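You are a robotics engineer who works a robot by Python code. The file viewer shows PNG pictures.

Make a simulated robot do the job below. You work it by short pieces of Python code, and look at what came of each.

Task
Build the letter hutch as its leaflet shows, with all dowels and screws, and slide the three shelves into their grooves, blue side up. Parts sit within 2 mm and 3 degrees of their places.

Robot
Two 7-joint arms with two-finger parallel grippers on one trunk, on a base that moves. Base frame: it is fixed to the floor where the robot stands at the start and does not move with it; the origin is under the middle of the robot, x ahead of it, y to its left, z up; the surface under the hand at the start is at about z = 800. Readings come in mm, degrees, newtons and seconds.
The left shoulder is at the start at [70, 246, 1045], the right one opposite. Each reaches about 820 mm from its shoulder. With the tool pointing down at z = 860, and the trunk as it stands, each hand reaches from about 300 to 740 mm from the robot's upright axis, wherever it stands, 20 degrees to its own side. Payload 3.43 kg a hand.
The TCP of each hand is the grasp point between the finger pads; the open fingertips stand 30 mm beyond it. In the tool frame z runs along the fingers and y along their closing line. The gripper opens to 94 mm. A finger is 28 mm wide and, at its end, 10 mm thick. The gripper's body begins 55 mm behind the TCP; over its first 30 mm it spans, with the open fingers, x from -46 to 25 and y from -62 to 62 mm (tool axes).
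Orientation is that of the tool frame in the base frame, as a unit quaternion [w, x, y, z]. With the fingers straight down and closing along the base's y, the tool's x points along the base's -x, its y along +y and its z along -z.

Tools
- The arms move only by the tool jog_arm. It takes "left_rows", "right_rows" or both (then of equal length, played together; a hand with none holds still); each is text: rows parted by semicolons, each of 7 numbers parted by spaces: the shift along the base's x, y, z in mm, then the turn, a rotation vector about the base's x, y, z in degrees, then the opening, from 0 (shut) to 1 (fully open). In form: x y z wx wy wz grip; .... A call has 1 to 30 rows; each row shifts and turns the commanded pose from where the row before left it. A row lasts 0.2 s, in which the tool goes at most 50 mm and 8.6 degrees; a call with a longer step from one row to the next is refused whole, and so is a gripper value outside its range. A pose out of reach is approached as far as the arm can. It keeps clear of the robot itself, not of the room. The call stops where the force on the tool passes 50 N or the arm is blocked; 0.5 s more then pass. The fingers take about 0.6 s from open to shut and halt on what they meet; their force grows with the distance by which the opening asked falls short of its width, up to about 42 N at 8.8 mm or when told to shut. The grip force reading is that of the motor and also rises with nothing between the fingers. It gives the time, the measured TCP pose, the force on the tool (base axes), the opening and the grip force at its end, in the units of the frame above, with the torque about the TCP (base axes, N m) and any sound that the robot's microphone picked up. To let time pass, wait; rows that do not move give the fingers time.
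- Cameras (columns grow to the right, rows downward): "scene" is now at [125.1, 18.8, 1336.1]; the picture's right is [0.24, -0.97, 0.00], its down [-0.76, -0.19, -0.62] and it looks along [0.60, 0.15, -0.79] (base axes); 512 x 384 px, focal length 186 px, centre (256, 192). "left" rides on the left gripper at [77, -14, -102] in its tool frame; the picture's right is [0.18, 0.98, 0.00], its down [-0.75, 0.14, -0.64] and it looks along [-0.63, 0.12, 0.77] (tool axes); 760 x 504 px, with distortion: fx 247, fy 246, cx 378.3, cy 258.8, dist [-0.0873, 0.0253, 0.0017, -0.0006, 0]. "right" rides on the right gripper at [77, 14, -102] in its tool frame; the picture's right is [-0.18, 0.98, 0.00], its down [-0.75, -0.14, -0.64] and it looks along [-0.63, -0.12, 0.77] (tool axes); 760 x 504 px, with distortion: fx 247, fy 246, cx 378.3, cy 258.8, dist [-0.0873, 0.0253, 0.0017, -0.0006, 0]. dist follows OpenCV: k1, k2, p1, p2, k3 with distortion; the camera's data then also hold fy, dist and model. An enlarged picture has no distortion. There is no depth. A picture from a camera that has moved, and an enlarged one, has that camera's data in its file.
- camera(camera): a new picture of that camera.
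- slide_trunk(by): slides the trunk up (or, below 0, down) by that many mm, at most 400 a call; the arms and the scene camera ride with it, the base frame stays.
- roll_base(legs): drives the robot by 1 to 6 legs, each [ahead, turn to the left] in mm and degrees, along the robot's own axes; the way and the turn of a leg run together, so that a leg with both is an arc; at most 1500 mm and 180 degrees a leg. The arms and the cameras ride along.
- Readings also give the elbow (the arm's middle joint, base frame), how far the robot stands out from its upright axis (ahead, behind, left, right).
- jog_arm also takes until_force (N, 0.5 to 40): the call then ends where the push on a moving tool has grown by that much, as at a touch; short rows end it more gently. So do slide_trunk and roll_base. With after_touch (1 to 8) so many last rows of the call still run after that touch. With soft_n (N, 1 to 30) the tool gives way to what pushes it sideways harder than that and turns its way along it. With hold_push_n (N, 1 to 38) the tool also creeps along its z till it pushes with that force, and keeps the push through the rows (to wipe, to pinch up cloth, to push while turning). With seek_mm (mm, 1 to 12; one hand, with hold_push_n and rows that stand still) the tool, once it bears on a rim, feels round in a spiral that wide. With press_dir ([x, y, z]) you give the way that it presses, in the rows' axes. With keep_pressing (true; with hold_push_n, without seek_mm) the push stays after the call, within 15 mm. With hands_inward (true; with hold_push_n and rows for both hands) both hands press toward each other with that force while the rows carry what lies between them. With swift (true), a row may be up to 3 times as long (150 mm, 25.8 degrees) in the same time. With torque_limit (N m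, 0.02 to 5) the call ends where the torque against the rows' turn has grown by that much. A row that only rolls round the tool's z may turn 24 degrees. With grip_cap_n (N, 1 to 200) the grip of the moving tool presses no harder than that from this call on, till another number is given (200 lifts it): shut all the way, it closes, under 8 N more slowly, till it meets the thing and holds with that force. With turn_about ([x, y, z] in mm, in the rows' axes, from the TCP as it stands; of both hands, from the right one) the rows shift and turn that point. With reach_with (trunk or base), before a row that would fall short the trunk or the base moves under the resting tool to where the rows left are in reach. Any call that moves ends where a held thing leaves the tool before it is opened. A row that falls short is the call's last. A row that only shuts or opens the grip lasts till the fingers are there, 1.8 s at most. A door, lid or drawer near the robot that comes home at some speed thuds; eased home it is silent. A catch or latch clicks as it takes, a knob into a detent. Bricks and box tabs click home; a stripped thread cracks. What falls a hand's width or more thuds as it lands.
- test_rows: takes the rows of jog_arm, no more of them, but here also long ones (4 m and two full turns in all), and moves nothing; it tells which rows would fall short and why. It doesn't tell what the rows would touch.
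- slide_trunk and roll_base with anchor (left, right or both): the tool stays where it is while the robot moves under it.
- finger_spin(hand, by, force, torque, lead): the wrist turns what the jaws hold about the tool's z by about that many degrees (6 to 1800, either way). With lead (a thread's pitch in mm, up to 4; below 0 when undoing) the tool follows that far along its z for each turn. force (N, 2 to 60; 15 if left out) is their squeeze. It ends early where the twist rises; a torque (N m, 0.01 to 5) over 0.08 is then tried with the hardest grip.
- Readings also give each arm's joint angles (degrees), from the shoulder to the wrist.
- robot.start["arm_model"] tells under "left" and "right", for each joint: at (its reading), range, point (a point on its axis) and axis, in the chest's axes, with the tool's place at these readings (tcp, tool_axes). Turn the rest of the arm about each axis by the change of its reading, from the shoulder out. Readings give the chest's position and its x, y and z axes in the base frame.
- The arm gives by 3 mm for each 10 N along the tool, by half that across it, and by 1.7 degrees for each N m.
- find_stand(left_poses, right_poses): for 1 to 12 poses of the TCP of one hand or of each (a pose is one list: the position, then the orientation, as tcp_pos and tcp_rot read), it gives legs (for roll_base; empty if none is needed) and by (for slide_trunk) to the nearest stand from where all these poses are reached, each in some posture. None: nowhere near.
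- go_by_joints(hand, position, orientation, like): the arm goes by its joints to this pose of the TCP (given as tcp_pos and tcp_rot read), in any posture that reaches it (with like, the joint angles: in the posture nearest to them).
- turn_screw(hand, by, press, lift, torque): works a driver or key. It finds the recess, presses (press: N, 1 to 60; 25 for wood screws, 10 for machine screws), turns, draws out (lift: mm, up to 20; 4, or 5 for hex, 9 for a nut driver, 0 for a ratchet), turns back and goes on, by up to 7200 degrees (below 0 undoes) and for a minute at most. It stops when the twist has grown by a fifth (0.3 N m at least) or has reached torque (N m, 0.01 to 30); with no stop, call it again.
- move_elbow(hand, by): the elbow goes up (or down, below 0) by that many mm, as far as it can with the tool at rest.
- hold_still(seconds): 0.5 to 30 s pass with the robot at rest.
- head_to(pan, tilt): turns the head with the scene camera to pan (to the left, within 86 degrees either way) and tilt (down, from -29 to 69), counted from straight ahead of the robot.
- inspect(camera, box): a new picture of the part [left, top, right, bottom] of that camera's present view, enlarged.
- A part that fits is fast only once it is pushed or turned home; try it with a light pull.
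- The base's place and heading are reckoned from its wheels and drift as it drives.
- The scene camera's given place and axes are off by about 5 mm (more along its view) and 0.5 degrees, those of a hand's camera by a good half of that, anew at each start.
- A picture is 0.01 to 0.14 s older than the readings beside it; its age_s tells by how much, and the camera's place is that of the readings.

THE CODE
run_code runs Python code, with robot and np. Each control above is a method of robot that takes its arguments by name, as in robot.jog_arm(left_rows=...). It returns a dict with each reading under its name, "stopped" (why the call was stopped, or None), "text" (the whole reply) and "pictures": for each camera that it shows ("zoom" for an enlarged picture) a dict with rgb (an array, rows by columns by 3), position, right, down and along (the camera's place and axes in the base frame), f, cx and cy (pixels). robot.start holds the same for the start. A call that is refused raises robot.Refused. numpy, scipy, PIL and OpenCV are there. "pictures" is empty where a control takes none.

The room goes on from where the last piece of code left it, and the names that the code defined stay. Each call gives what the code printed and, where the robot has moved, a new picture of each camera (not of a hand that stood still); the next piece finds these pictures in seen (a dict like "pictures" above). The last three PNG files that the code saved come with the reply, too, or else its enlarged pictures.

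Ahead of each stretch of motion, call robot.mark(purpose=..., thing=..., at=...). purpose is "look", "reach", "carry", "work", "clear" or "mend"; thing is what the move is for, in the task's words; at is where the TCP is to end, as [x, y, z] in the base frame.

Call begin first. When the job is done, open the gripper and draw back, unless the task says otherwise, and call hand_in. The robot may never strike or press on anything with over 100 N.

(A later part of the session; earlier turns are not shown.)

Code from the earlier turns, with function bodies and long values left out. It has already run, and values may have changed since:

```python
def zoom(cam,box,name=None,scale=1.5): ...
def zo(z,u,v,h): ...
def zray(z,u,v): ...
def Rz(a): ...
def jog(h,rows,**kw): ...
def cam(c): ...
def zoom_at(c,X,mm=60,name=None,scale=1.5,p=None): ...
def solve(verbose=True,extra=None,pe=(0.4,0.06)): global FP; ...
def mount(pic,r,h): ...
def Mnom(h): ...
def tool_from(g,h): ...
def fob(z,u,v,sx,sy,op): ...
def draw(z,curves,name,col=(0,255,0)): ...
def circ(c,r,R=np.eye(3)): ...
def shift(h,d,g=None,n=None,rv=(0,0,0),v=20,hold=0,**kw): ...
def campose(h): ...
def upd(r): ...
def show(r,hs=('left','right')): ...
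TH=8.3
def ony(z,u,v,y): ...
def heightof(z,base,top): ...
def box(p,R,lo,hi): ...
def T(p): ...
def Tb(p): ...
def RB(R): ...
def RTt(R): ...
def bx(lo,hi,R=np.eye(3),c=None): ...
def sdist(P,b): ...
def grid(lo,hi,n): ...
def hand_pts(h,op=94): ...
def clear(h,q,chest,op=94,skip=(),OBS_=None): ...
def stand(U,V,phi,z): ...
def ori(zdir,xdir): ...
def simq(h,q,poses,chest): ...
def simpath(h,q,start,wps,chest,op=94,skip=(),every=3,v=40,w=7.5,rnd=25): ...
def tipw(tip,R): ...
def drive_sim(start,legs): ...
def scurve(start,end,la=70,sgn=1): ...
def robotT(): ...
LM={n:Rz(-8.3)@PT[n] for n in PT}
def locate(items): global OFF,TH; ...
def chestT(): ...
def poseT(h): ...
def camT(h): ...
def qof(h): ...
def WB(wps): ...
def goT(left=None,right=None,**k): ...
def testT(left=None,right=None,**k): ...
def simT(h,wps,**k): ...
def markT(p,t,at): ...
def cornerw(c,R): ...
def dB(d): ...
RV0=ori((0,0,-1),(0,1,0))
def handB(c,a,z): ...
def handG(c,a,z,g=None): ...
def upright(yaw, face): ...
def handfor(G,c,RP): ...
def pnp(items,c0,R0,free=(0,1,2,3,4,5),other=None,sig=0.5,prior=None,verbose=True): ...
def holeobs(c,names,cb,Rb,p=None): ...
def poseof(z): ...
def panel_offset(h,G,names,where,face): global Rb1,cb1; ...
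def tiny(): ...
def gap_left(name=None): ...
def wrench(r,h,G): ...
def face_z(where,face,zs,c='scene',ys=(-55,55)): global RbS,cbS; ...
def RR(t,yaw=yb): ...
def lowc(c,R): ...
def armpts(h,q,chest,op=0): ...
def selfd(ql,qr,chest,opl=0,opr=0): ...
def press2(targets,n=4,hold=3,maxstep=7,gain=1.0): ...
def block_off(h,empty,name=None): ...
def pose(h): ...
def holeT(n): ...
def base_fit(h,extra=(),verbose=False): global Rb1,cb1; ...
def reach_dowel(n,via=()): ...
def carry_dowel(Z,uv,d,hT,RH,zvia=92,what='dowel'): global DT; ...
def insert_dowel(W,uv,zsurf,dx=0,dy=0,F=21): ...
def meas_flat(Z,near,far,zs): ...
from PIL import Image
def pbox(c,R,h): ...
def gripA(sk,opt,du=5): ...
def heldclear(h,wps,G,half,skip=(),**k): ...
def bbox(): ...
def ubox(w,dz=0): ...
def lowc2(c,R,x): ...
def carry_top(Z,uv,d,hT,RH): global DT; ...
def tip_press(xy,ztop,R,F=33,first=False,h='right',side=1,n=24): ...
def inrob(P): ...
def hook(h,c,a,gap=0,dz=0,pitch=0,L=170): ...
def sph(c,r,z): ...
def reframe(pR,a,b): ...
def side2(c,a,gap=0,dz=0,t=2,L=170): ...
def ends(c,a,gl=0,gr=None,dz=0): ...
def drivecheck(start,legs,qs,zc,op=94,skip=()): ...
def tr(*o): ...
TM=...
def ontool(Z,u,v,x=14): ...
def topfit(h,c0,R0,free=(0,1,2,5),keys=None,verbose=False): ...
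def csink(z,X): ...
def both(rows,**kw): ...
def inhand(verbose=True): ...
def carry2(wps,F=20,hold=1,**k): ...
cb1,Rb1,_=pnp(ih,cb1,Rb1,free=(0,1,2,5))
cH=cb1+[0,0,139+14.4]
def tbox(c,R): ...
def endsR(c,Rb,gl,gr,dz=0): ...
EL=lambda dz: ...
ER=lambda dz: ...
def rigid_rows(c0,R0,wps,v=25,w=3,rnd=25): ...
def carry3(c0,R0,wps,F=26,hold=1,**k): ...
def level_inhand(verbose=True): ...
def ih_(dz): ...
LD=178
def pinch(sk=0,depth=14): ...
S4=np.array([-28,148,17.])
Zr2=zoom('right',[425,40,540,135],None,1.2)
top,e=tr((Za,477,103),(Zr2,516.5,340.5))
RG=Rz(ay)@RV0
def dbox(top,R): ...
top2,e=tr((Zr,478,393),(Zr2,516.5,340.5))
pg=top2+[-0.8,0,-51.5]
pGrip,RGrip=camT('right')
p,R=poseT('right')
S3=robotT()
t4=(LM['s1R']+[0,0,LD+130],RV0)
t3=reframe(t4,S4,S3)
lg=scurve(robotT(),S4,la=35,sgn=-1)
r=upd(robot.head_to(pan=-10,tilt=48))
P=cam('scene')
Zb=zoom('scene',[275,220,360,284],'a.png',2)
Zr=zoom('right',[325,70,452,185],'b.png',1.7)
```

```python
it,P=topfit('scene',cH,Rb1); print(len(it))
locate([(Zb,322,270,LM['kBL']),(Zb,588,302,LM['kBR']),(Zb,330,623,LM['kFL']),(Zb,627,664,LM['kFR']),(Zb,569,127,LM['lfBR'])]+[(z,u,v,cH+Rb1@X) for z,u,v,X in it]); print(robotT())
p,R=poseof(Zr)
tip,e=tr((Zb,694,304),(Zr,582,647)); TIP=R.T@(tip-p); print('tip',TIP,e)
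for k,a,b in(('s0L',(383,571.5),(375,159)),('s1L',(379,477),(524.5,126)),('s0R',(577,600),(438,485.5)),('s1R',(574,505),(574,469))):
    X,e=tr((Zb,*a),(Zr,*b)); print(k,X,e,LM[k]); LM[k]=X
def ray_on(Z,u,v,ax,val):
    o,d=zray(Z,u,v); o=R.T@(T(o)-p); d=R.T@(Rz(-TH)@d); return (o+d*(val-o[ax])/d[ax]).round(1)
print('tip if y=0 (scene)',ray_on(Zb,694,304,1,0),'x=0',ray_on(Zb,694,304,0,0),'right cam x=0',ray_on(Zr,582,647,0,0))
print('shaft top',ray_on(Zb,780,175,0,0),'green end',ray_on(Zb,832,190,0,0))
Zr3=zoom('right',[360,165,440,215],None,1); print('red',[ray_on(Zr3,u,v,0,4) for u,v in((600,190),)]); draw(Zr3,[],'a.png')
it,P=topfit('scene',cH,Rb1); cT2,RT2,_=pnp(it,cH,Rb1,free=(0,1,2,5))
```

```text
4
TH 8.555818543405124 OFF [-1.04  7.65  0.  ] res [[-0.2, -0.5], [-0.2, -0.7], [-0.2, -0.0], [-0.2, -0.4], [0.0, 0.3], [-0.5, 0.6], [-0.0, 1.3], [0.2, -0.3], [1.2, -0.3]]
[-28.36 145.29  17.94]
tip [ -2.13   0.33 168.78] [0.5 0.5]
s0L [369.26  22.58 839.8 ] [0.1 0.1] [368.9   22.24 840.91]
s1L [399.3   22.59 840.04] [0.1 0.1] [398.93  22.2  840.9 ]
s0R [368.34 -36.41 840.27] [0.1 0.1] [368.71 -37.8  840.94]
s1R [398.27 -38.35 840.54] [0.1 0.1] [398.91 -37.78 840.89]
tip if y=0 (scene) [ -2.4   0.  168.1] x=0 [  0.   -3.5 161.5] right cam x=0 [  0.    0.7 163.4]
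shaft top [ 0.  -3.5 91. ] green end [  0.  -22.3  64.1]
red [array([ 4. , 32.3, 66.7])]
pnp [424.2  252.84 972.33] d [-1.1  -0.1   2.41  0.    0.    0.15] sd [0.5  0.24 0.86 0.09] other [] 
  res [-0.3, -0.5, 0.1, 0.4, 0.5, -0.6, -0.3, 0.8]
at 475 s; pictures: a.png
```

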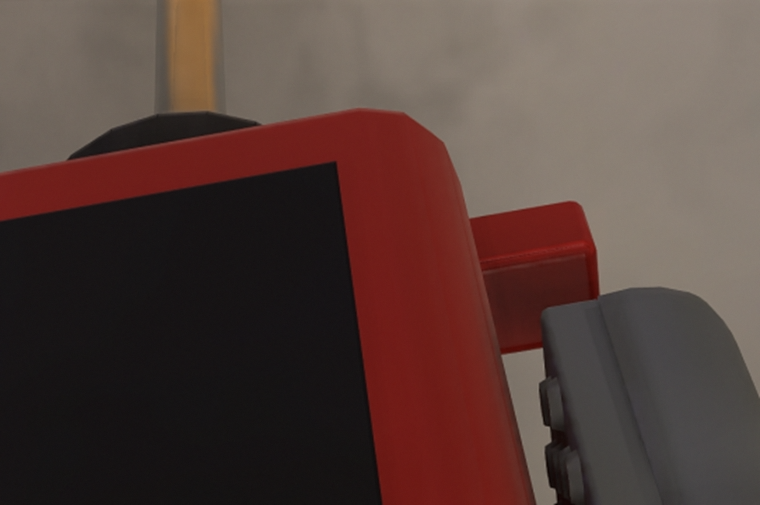

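```python
TIP=np.array([-1.7,0.4,167.8])
cH=np.r_[cT2[:2],970.3]; Rb1=RT2; yb=np.degrees(np.arctan2(Rb1[1,0],Rb1[0,0])); cb1=cH-[0,0,153.4]
def attip(X,R=RV0): return (np.array(X,float)-R@TIP,R)
pp,Rp=pinch(10,13); zg=Rp[:,2]
pl,Rl=poseT('left')
wl=[(pp-zg*75+[-30,0,40],Rz(5)@ori((0,-1,-0.5),(-1,0,0))),(pp-zg*45,Rp,0.4),(pp-zg*25,Rp)]
ql,_=simT('left',wl,op=40,every=4)
s=LM['s1R']; wr=[attip(s+[0,0,45]),attip(s+[0,0,8])]
markT('reach','screw',attip(s)[0])
r=goT(left=wl,right=wr,v=35,rnd=15,hold=1)
Zl=zoom('left',[280,80,500,290],None,1.2); draw(Zl,tbox(cH,Rb1)+ubox(144.6),'a.png')
def look_tip(X,names=('b.png','c.png'),mm=14):
    A=zoom_at('right',Tb(X),mm,None,1.2); p,R=poseof(A); t=p+R@TIP
    cur=[circ(Tb(X),4.0),np.array([Tb(t),Tb(t-R[:,2]*25)]),circ(Tb(t),0.6)]
    draw(A,cur,names[0]); B=zoom_at('scene',Tb(X),mm,None,1.6); draw(B,cur,names[1]); print('tip-target',t-X); return A,B
A,B=look_tip(s)
```

```text
0 [ 244.  591. 1072.] [164  16 -13 125  -5 -44   2] e0.0 sw12 [(195, 'fing', 'T'), (212, 'fing', 'B'), (214, 'body', 'T')]
4 [ 315.  557. 1041.] [146  37   1 106   8 -58  -5] e0.0 sw31 [(132, 'fing', 'T'), (154, 'fing', 'B'), (184, 'body', 'T')]
8 [ 387.  521. 1010.] [114  42  25  80  32 -80 -12] e0.0 sw41 [(90, 'fing', 'T'), (116, 'fing', 'B'), (152, 'body', 'T')]
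12 [430. 488. 970.] [  80   32   47   47   60 -112   -4] e0.0 sw47 [(56, 'fing', 'T'), (77, 'fing', 'B'), (113, 'body', 'tray')]
14 [437. 463. 963.] [  76   28   50   44   63 -114   -3] e0.0 sw50 [(32, 'fing', 'T'), (51, 'fing', 'B'), (90, 'body', 'T')]
worst ((32, 'fing', 'T'), 14)
t 478.4 stopped: None
  left [361.6 529.8 964.6] z [0.215, -0.977, 0.003] y [-0.001, -0.003, -1.0] F [0.4, 1.0, 0.1]  T [-0.02, -0.01, -0.02] open 37.7 gf 0.0 q [75, 29, 51, 44, 62, -114, -3] elb [74, 616, 1171]
  right [ 398.7   31.5 1016.3] z [0.0, 0.0, -1.0] y [0.988, 0.152, 0.0] F [-1.9, 0.3, -3.2]  T [0.0, 0.02, -0.03] open 46.2 gf 42.3 q [108, 87, 62, 136, 53, 99, -54] elb [285, -279, 1254]
   {'stops so far': '1, the hardest at 86 N'}
tip-target [ 0.79 -0.45  9.25]
at 478 s; pictures: scene, right, left, a.png, b.png, c.png
```

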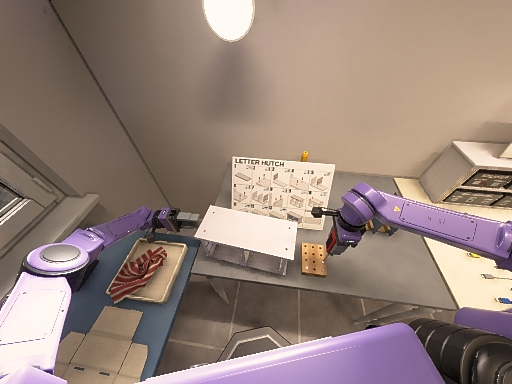

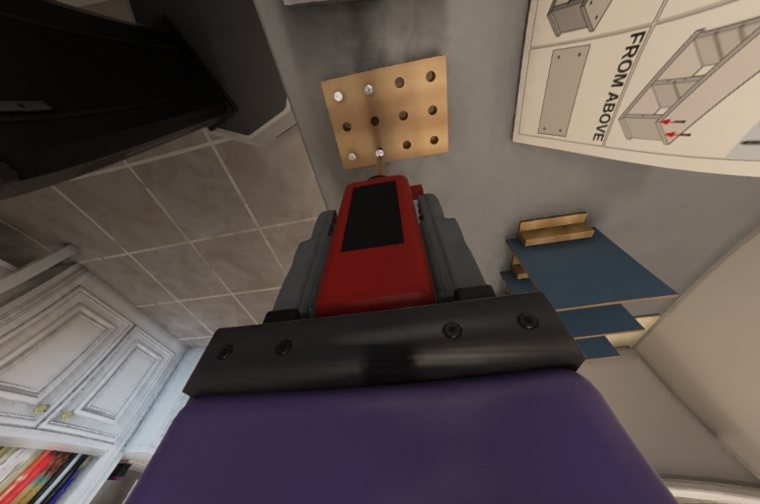

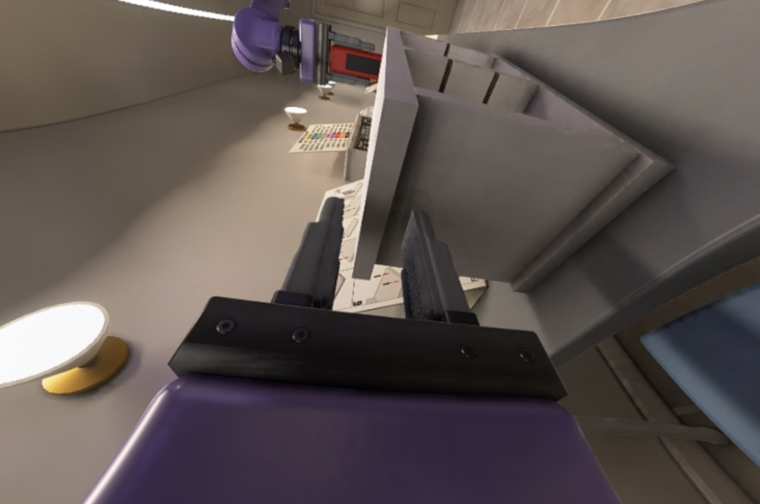

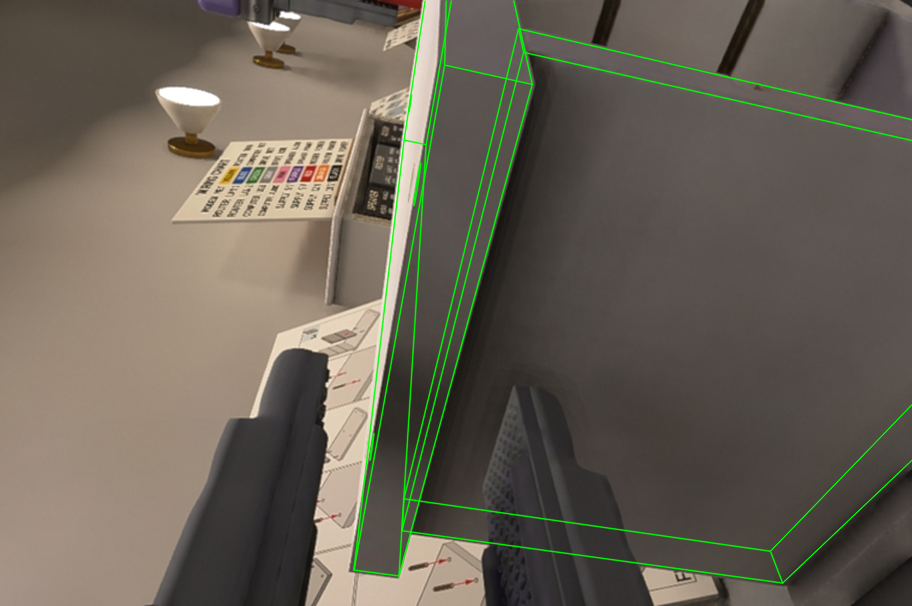

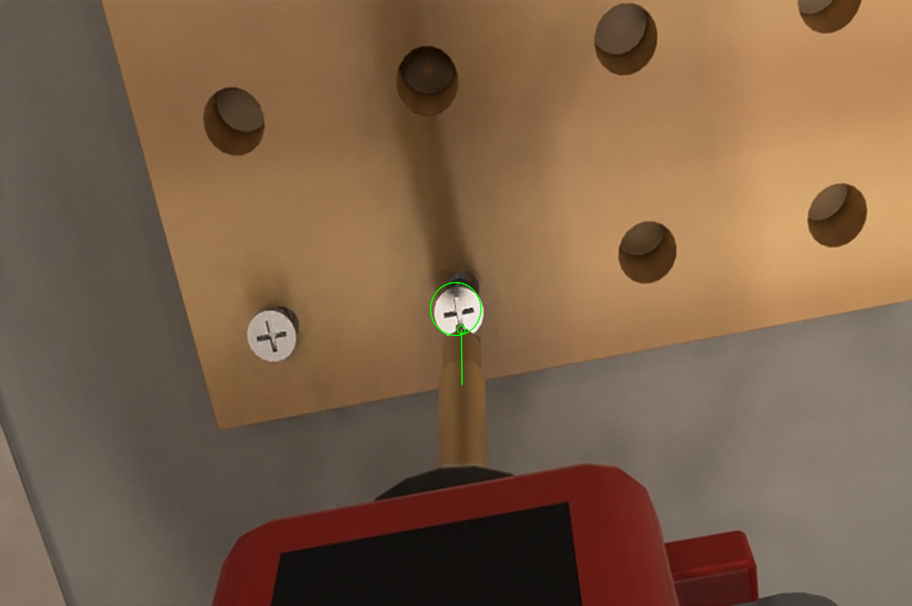

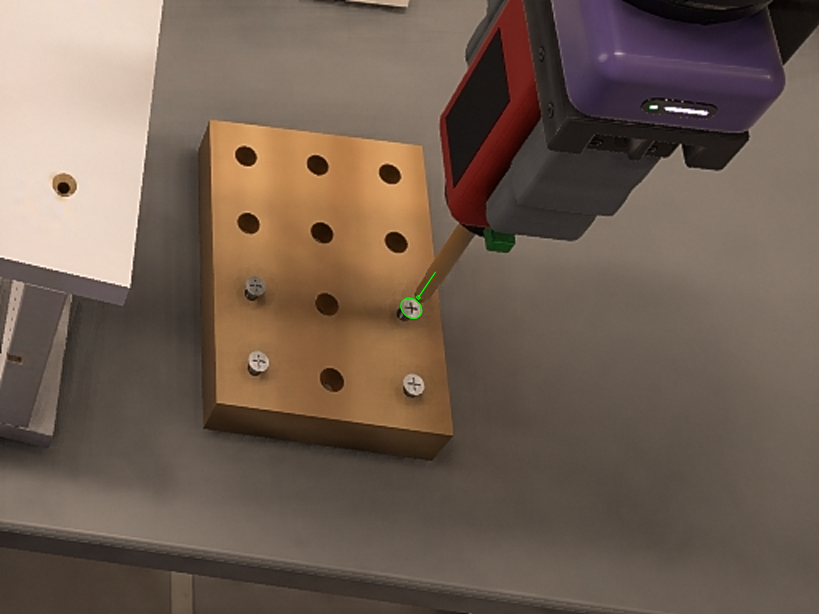

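```python
markT('reach','top board',pp)
pc=camT('left')[0]; r=shift('left',dB(pp+[0,0,-0.4]-pc),n=3,hold=1)
r=jog('left','0 0 0 0 0 0 0;0 0 0 0 0 0 0')
markT('work','screw',attip(s)[0]+[0,0,20])
r=shift('right',dB([-0.4,-0.1,-3]),n=1)
r=upd(robot.turn_screw(hand='right',by=360,press=6,lift=20)); show(r); print(r['text'][-500:])
A,B=look_tip(s+[0,0,12])
```

```text
t 479.5 stopped: None
  left [368.5 505.8 962.3] z [0.215, -0.977, 0.003] y [0.002, -0.003, -1.0] F [-0.5, 0.7, -1.1]  T [0.03, 0.0, 0.01] open 37.7 gf 0.0 q [77, 28, 50, 48, 61, -108, -7] elb [76, 615, 1176]
   {'stops so far': '1, the hardest at 86 N'}
t 480.5 stopped: None
  left [366.4 506.4 963.9] z [0.216, -0.976, 0.003] y [0.003, -0.003, -1.0] F [0.6, 1.4, 5.6] [0.12, 0.08, 3.45] T [-0.18, 0.03, -0.27] open 15.8 gf 41.6 q [77, 28, 50, 49, 61, -108, -7] elb [77, 617, 1178]
   {'stops so far': '1, the hardest at 86 N'}
t 481.3 stopped: None
  right [ 396.    30.9 1014.8] z [0.0, 0.0, -1.0] y [0.988, 0.152, 0.0] F [-0.2, 0.1, -3.5]  T [-0.03, -0.01, 0.0] open 46.2 gf 41.7 q [107, 87, 62, 136, 52, 99, -54] elb [287, -281, 1253]
   {'stops so far': '1, the hardest at 86 N'}
t 524.9 stopped: None
  left [366.1 506.7 963.9] z [0.215, -0.977, 0.003] y [0.002, -0.003, -1.0] F [-0.6, 0.5, 7.2] [-0.14, 0.34, 5.67] T [0.03, 0.18, -0.08] open 15.8 gf 42.3 q [77, 28, 50, 49, 61, -108, -7] elb [77, 617, 1178]
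  right [ 395.    25.4 1047.6] z [0.027, 0.008, -1.0] y [0.541, -0.841, 0.008] F [-0.5, 0.5, -2.8] [0.03, 0.17, -3.12] T [0.02, 0.01, 0.05] open 46.2 gf 42.4 q [113, 90, 63, 139, 53, 105, 9] elb [274, -288, 1251]
   {'stops so far': '1, the hardest at 86 N', 'turned': 0.0}
ue: [0.02, 0.01, 0.05]
right_opening: 46.2
right_grasp_force: 42.4
right_joint angles: [113.0, 90.5, 63.3, 138.6, 52.6, 105.2, 8.7]
right_elbow: [274.3, -288.5, 1251.1]
trunk travel left (down, up): [-835.0, 5.0]
robot x, y, heading: [-50.7, 147.1, 26.5]
stands out: [631.0, 272.0, 437.0, 604.0]
chest position: [-52.1, 146.1, 1255.5]
chest axes: [[0.896, 0.444, 0.0003], [-0.444, 0.896, 0.0003], [-0.0001, -0.0004, 1.0]]
head pan, tilt: [-10.1, 48.1]
stops so far: 1, the hardest at 86 N
turned: 0.0
tip-target [ 0.59 -3.59 27.49]
at 525 s; pictures: scene, right, left, b.png, c.png
```

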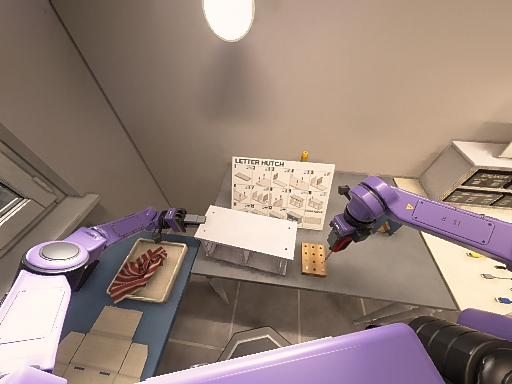

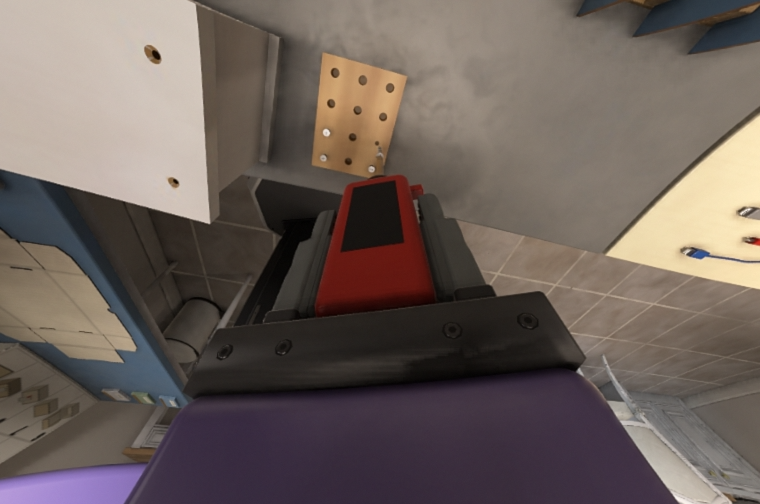

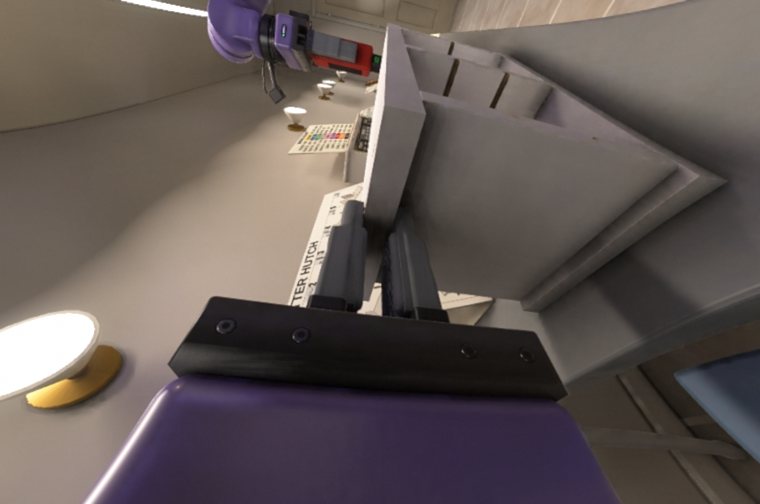

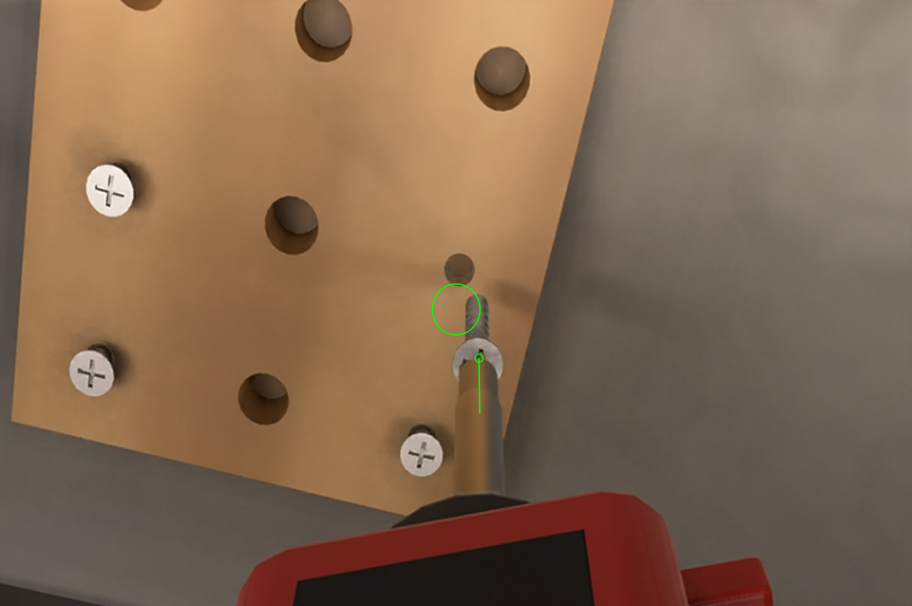

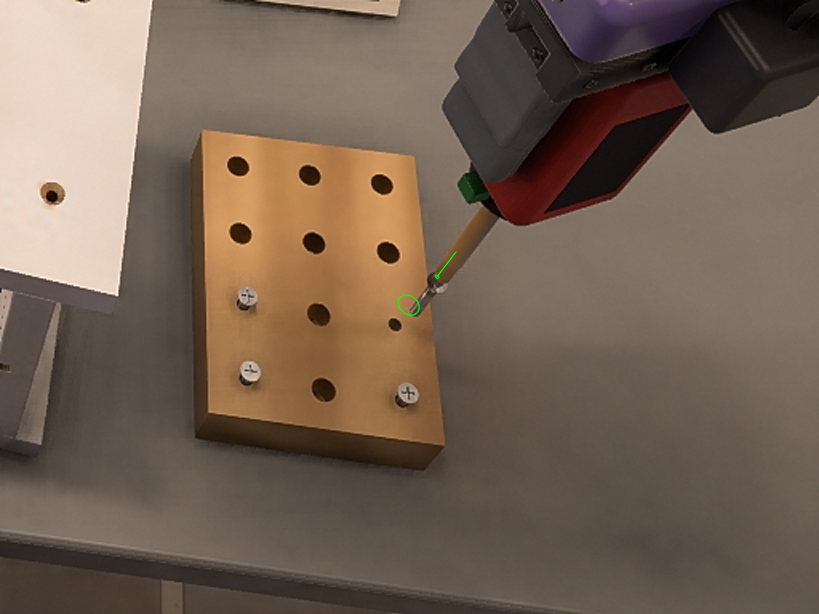

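```python
p,R=poseof(A)
X,e=tr((A,477,297),(B,411.5,314)); ST=R.T@(X-p); print('screw tip',ST,e)
X,e=tr((A,478,362),(B,437,284)); print('head',R.T@(X-p),e)
def yaw_of(R): return np.degrees(np.arctan2(R[1,1],R[0,1]))
holes={k:cH+Rb1@np.array(TM[k]) for k in('hFL','hBL','hFR','hBR')}
def carry_screw(k,yaw=None,h0=7):
    p,R=poseT('right'); Rn=Rz(yaw_of(R) if yaw is None else yaw)@RV0; H=holes[k]
    f=lambda X:(np.array(X,float)-Rn@ST,Rn)
    t=p+R@ST; markT('carry','screw',f(H)[0])
    wps=[f([t[0],t[1]+10,990]),f(H+[0,-25,24]),f(H+[0,0,h0])]
    r=goT(right=wps,v=32,w=6,rnd=14,hold=1)
    A=zoom_at('right',Tb(H+[0,0,8]),14,None,1.2); p,R=poseof(A); t=p+R@ST
    cur=[circ(Tb(H),4.2),np.array([Tb(t),Tb(t-R[:,2]*25)]),circ(Tb(t),0.6)]
    draw(A,cur,'b.png'); B=zoom_at('scene',Tb(H+[0,0,8]),14,None,1.6); draw(B,cur,'c.png'); print('tip-target',t-H); return A,B
A,B=carry_screw('hBR',yaw=-35)
```

```text
screw tip [ -2.71   0.03 204.65] [0. 0.]
head [ -3.27   0.14 170.76] [0.2 0.2]
t 528.4 stopped: None
  right [ 426.1  180.4 1180.5] z [0.001, -0.002, -1.0] y [0.896, -0.445, 0.002] F [-0.3, 0.3, -3.6]  T [-0.03, -0.03, 0.03] open 46.2 gf 42.2 q [115, 52, 80, 113, 70, 115, -15] elb [378, -151, 1338]
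   {'stops so far': '1, the hardest at 86 N'}
tip-target [-1.38  1.99  4.67]
at 528 s; pictures: scene, right, b.png, c.png
```

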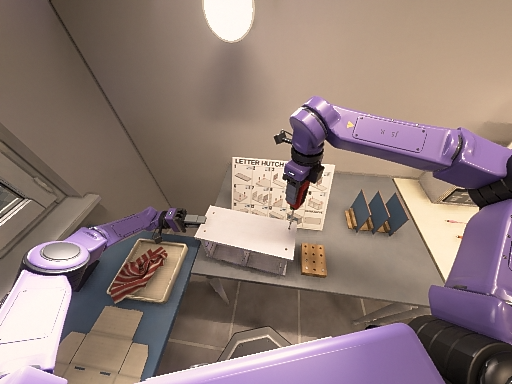

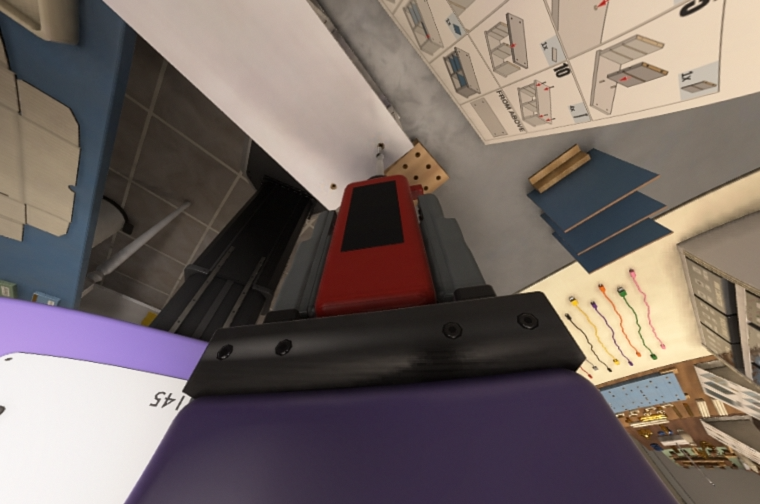

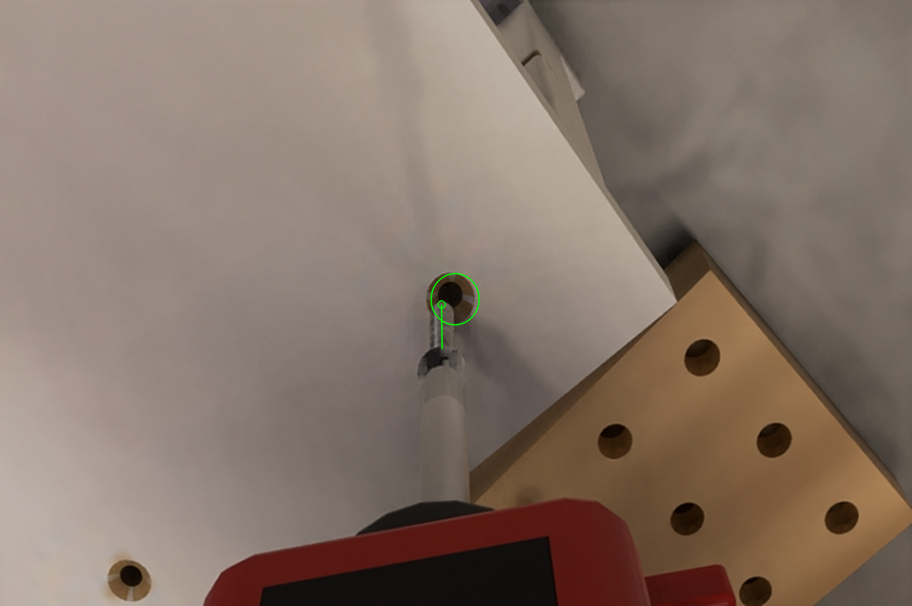

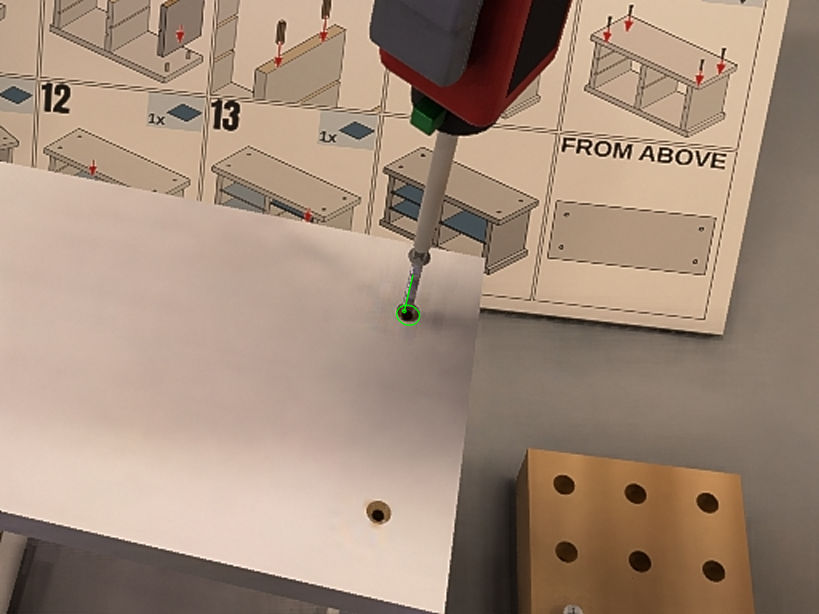

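```python
def drive_screw(k,uv,A,h0=4.5):
    p,R=poseof(A); H=T(zo(A,*uv,cH[2])); e=H+[0,0,h0]-(p+R@ST); print('corr',e)
    markT('work','screw',H-[0,0,35]-R@ST)
    if np.linalg.norm(e)>0.6: r=shift('right',dB(e),n=1,hold=1)
    r=upd(robot.turn_screw(hand='right',by=7200,press=25,lift=15)); show(r)
    p,R=camT('right'); print('bit tip',p+R@TIP-H)
    A=zoom_at('right',Tb(H+[0,0,5]),14,'b.png',1.2); B=zoom_at('scene',Tb(H+[0,0,5]),14,'c.png',1.6); return r
r=drive_screw('hBR',(451,297),A)
```

```text
corr [ 1.16 -1.18 -0.17]
t 529.0 stopped: None
  right [ 428.7  180.8 1180.6] z [0.001, -0.002, -1.0] y [0.895, -0.446, 0.002] F [-0.1, -0.7, -3.6]  T [0.02, 0.0, 0.02] open 46.2 gf 42.2 q [116, 52, 80, 112, 70, 115, -16] elb [378, -149, 1341]
   {'stops so far': '1, the hardest at 86 N'}
t 561.2 stopped: the driver has come to a stand: the screw is home, or wants a harder push
  left [365.9 506.7 963.9] z [0.218, -0.976, 0.003] y [0.002, -0.003, -1.0] F [-1.0, 0.2, 6.7]  T [-0.01, 0.08, 0.06] open 15.8 gf 41.6 q [77, 28, 50, 49, 61, -108, -7] elb [76, 616, 1176]
  right [ 426.1  177.5 1141.7] z [0.01, 0.018, -1.0] y [0.905, -0.425, 0.001] F [-1.2, 0.5, -2.2]  T [0.09, 0.05, 0.01] open 46.2 gf 42.4 q [112, 54, 78, 116, 69, 108, -13] elb [379, -159, 1321]
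   {'stops so far': '1, the hardest at 86 N', 'turned': 0.0}
bit tip [1.63 0.01 2.3 ]
at 561 s; pictures: scene, right, b.png, c.png
```

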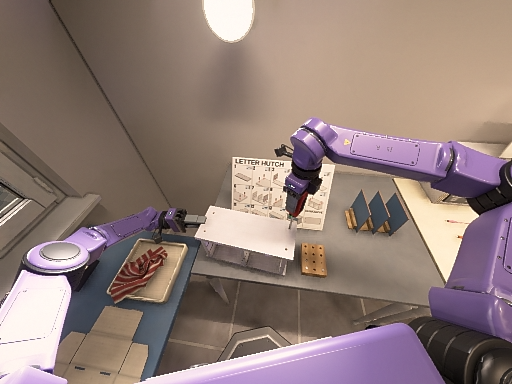

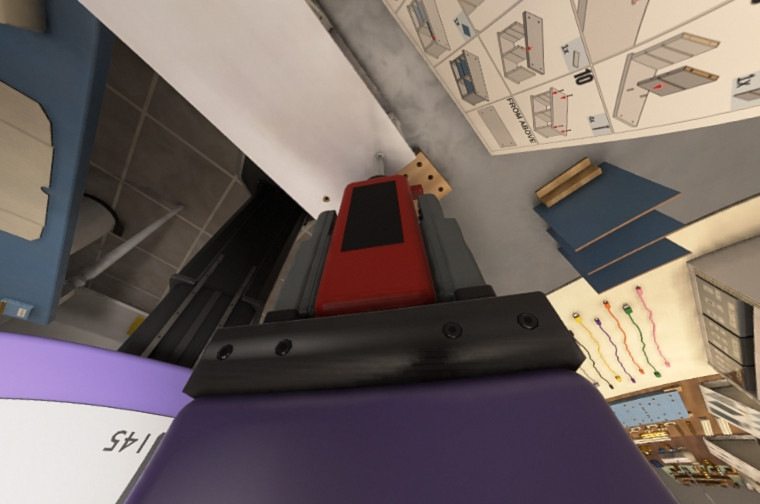

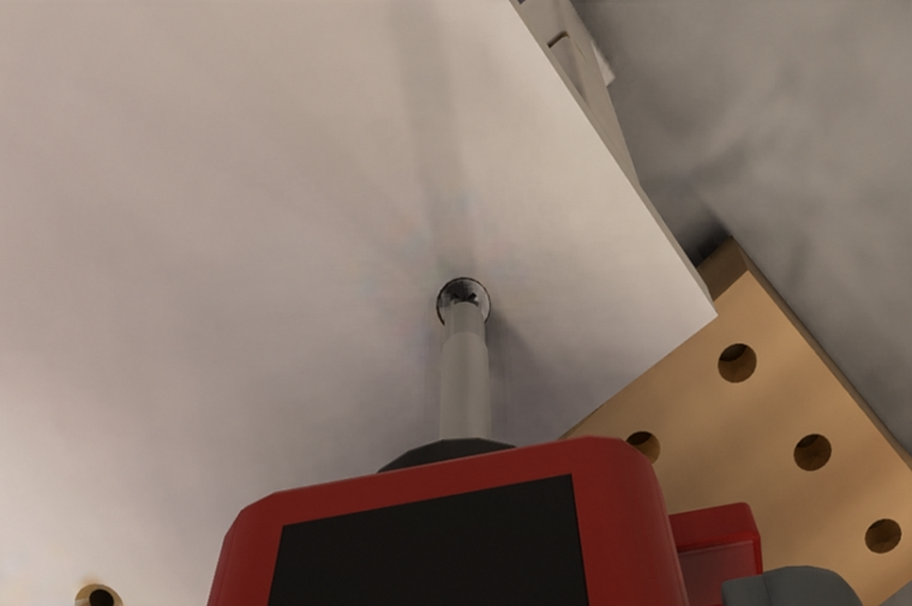

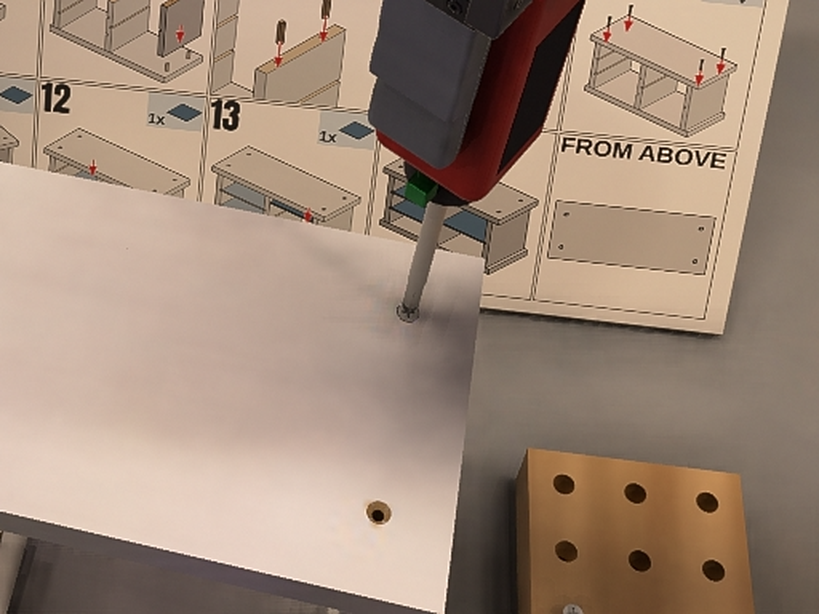

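```python
TIP=np.array([-2.6,0.2,170.0])
def to_screw(n,yaw=None):
    p,R=poseT('right'); Rn=Rz(yaw_of(R) if yaw is None else yaw)@RV0; s=LM[n]; t=p+R@TIP
    markT('reach','screw',attip(s,Rn)[0])
    r=goT(right=[attip(t+[0,0,20],R),attip([s[0],40,992],Rn),attip(s+[0,0,50],Rn),attip(s+[0,0,6.5],Rn)],v=35,w=6,rnd=12,hold=1)
    return look_tip(s)
A,B=to_screw('s0R',yaw=0)
Zl=zoom_at('left',Tb(holes['hBR']),12,'a.png',1.2)
```

```text
t 564.8 stopped: None
  right [ 369.2   29.5 1017.7] z [0.005, -0.007, -1.0] y [0.99, 0.144, 0.004] F [0.4, -0.7, -3.1]  T [-0.01, -0.03, 0.02] open 46.2 gf 42.0 q [111, 90, 58, 142, 50, 100, -50] elb [278, -286, 1254]
   {'stops so far': '1, the hardest at 86 N'}
tip-target [2.3  0.18 5.97]
at 565 s; pictures: scene, right, b.png, c.png, a.png
```

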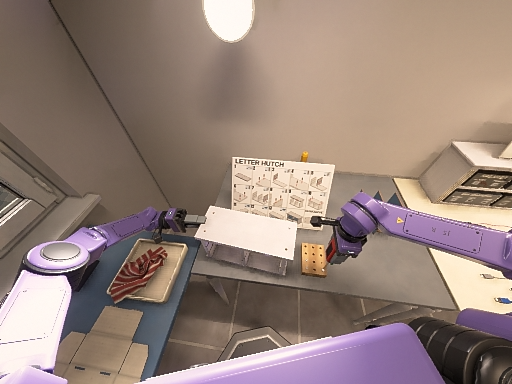

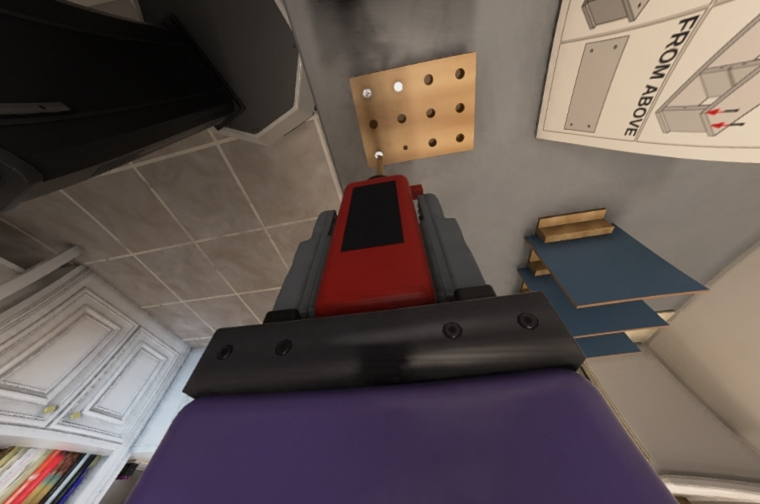

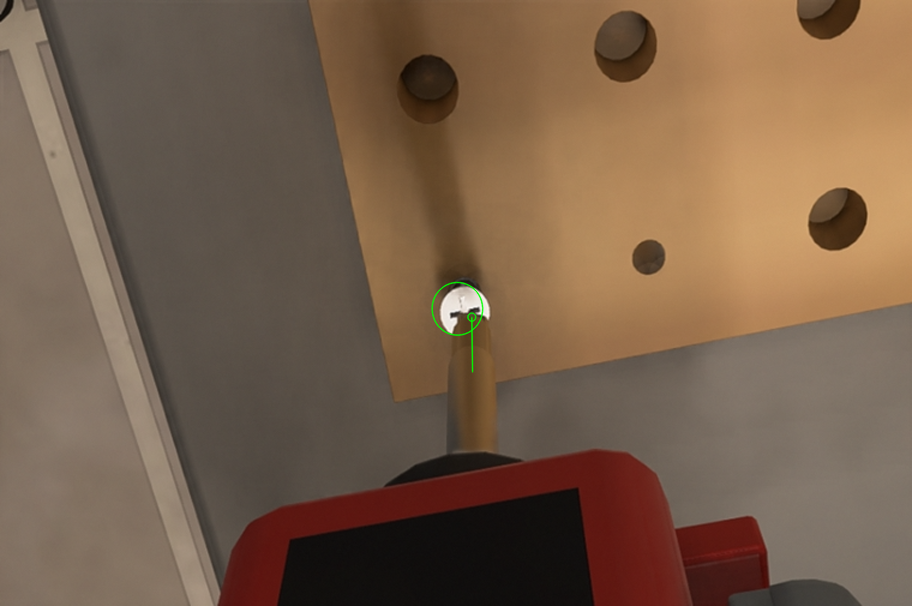

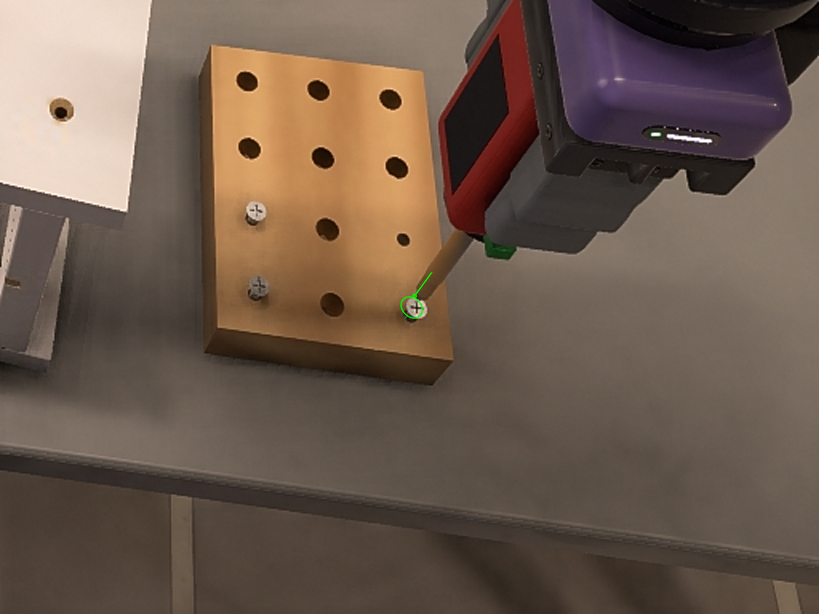

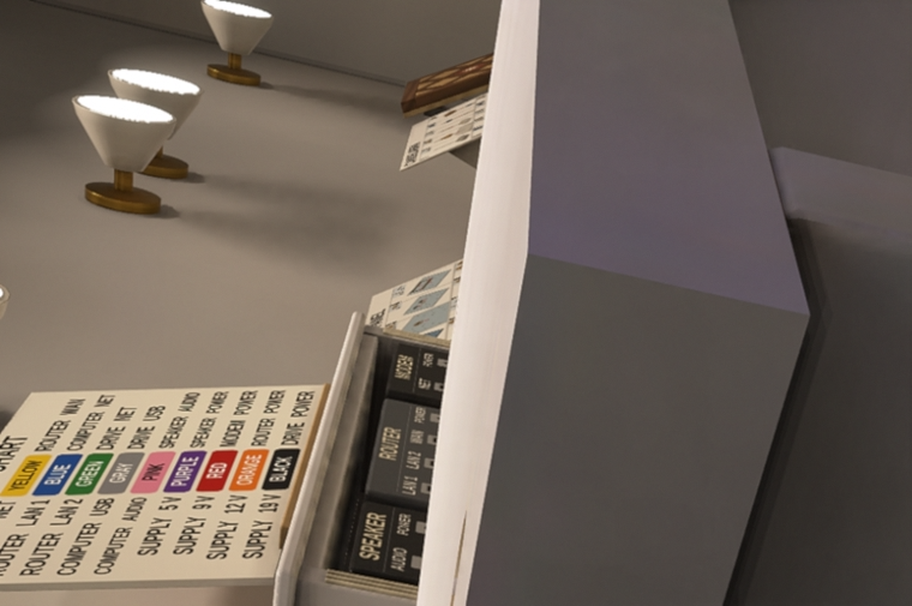

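```python
def pick_screw(n,uv,A,h0=5):
    p,R=poseof(A); s=T(zo(A,*uv,LM[n][2])); e=s+[0,0,h0]-(p+R@TIP); print('corr',e)
    markT('work','screw',attip(s,R)[0]+[0,0,30])
    if np.linalg.norm(e[:2])>0.7 or abs(e[2])>2.5: r=shift('right',dB(e),n=1,hold=1)
    r=upd(robot.turn_screw(hand='right',by=360,press=6,lift=20)); show(r,['right'])
    p,R=camT('right'); print('yaw',yaw_of(R),'tip',p+R@TIP-s)
    X=p+R@(TIP+[0,0,18]); A=zoom_at('right',Tb(X),14,None,1.2); p,R=poseof(A); t=p+R@ST
    cur=[np.array([Tb(t),Tb(t-R[:,2]*25)]),circ(Tb(t),0.6)]
    draw(A,cur,'b.png'); B=zoom_at('scene',Tb(X),14,None,1.6); draw(B,cur,'c.png'); return A,B
A,B=pick_screw('s0R',(465,312),A)
```

```text
corr [-1.21 -0.84 -0.97]
t 565.3 stopped: None
  right [ 368.3   29.6 1015. ] z [0.005, -0.007, -1.0] y [0.99, 0.142, 0.004] F [0.4, -0.2, -2.7]  T [0.04, -0.01, 0.05] open 46.2 gf 42.3 q [111, 90, 58, 142, 50, 100, -50] elb [274, -289, 1252]
   {'stops so far': '1, the hardest at 86 N'}
t 590.7 stopped: None
  right [ 369.5   24.3 1027.7] z [-0.001, 0.014, -1.0] y [0.99, 0.144, 0.001] F [-0.9, 0.6, -3.5] [0.06, -0.01, -3.35] T [0.0, 0.01, 0.0] open 46.2 gf 42.1 q [113, 92, 58, 142, 51, 102, -53] elb [263, -294, 1250]
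   {'stops so far': '1, the hardest at 86 N', 'turned': 0.0}
yaw -0.3218233793952837 tip [-0.02 -0.97 17.17]
at 591 s; pictures: scene, right, b.png, c.png
```

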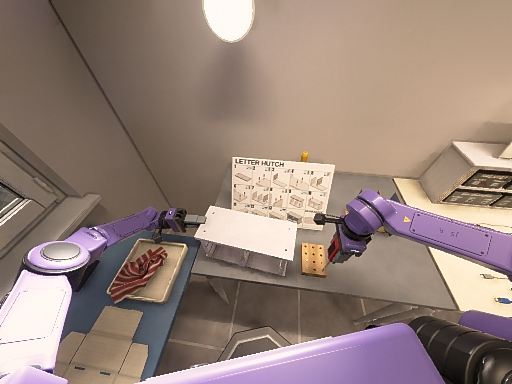

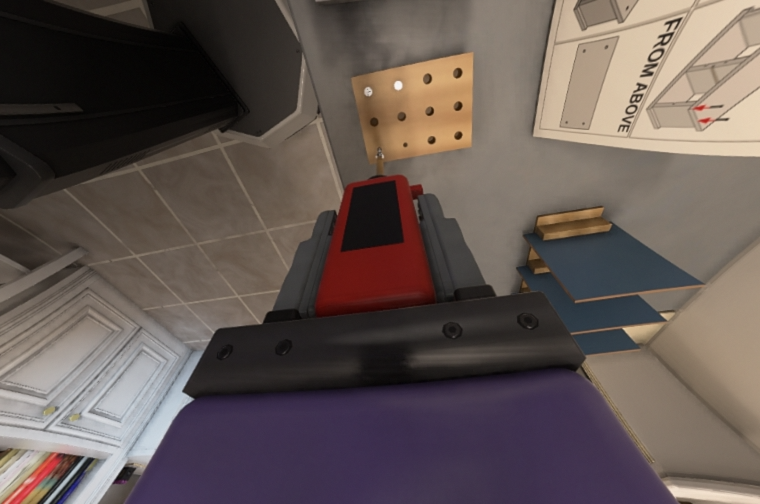

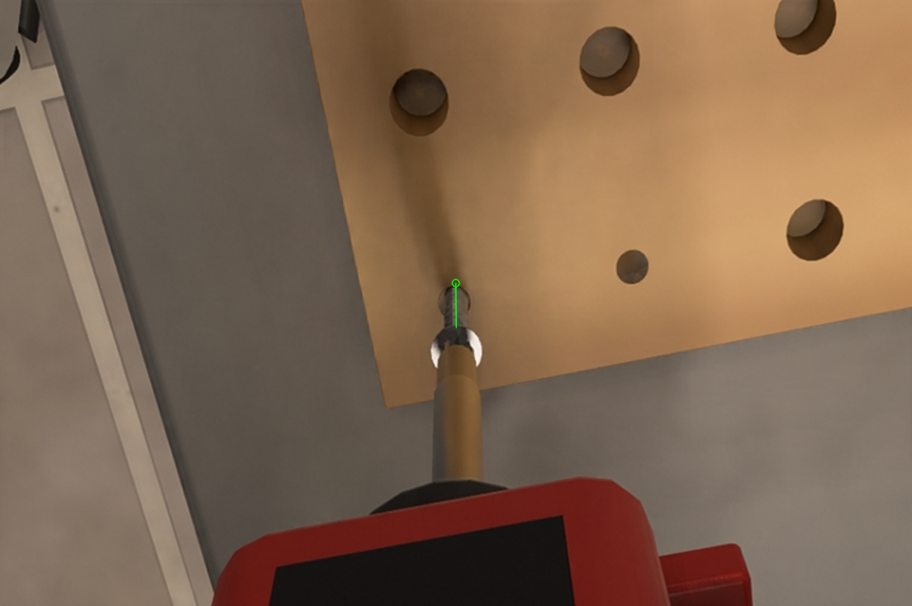

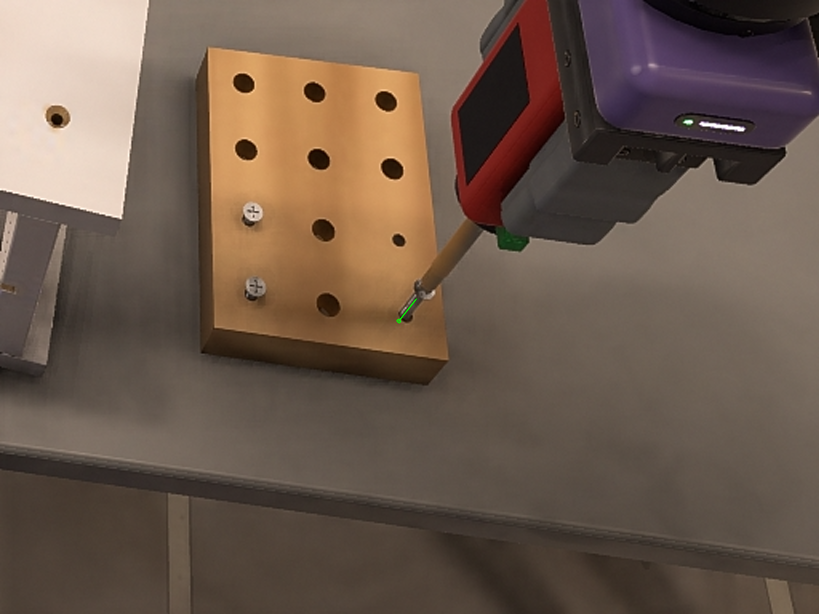

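```python
def carry_screw(k,yaw=None,h0=5):
    p,R=poseT('right'); Rn=Rz(yaw_of(R) if yaw is None else yaw)@RV0; H=holes[k]
    f=lambda X:(np.array(X,float)-Rn@ST,Rn)
    t=p+R@ST; markT('carry','screw',f(H)[0])
    wps=[(p-R[:,2]*28,R),f([t[0]+12,min(t[1]+25,45),995]),f(H+[0,-25,24]),f(H+[0,0,h0])]
    r=goT(right=wps,v=32,w=6,rnd=12,hold=1)
    A=zoom_at('right',Tb(H+[0,0,8]),14,None,1.2); p,R=poseof(A); t=p+R@ST
    cur=[circ(Tb(H),4.2),np.array([Tb(t),Tb(t-R[:,2]*25)]),circ(Tb(t),0.6)]
    draw(A,cur,'b.png'); B=zoom_at('scene',Tb(H+[0,0,8]),14,None,1.6); draw(B,cur,'c.png'); print('tip-target',t-H); return A,B
A,B=carry_screw('hFL')
```

```text
t 595.4 stopped: None
  right [ 334.2  466.1 1178.7] z [0.003, 0.0, -1.0] y [0.989, 0.147, 0.003] F [-0.6, 0.8, -3.6]  T [-0.02, 0.0, 0.01] open 46.2 gf 41.6 q [111, -6, 81, 64, 78, 109, -39] elb [333, 130, 1358]
   {'stops so far': '1, the hardest at 86 N'}
tip-target [-0.25 -0.04  4.04]
at 595 s; pictures: scene, right, b.png, c.png
```

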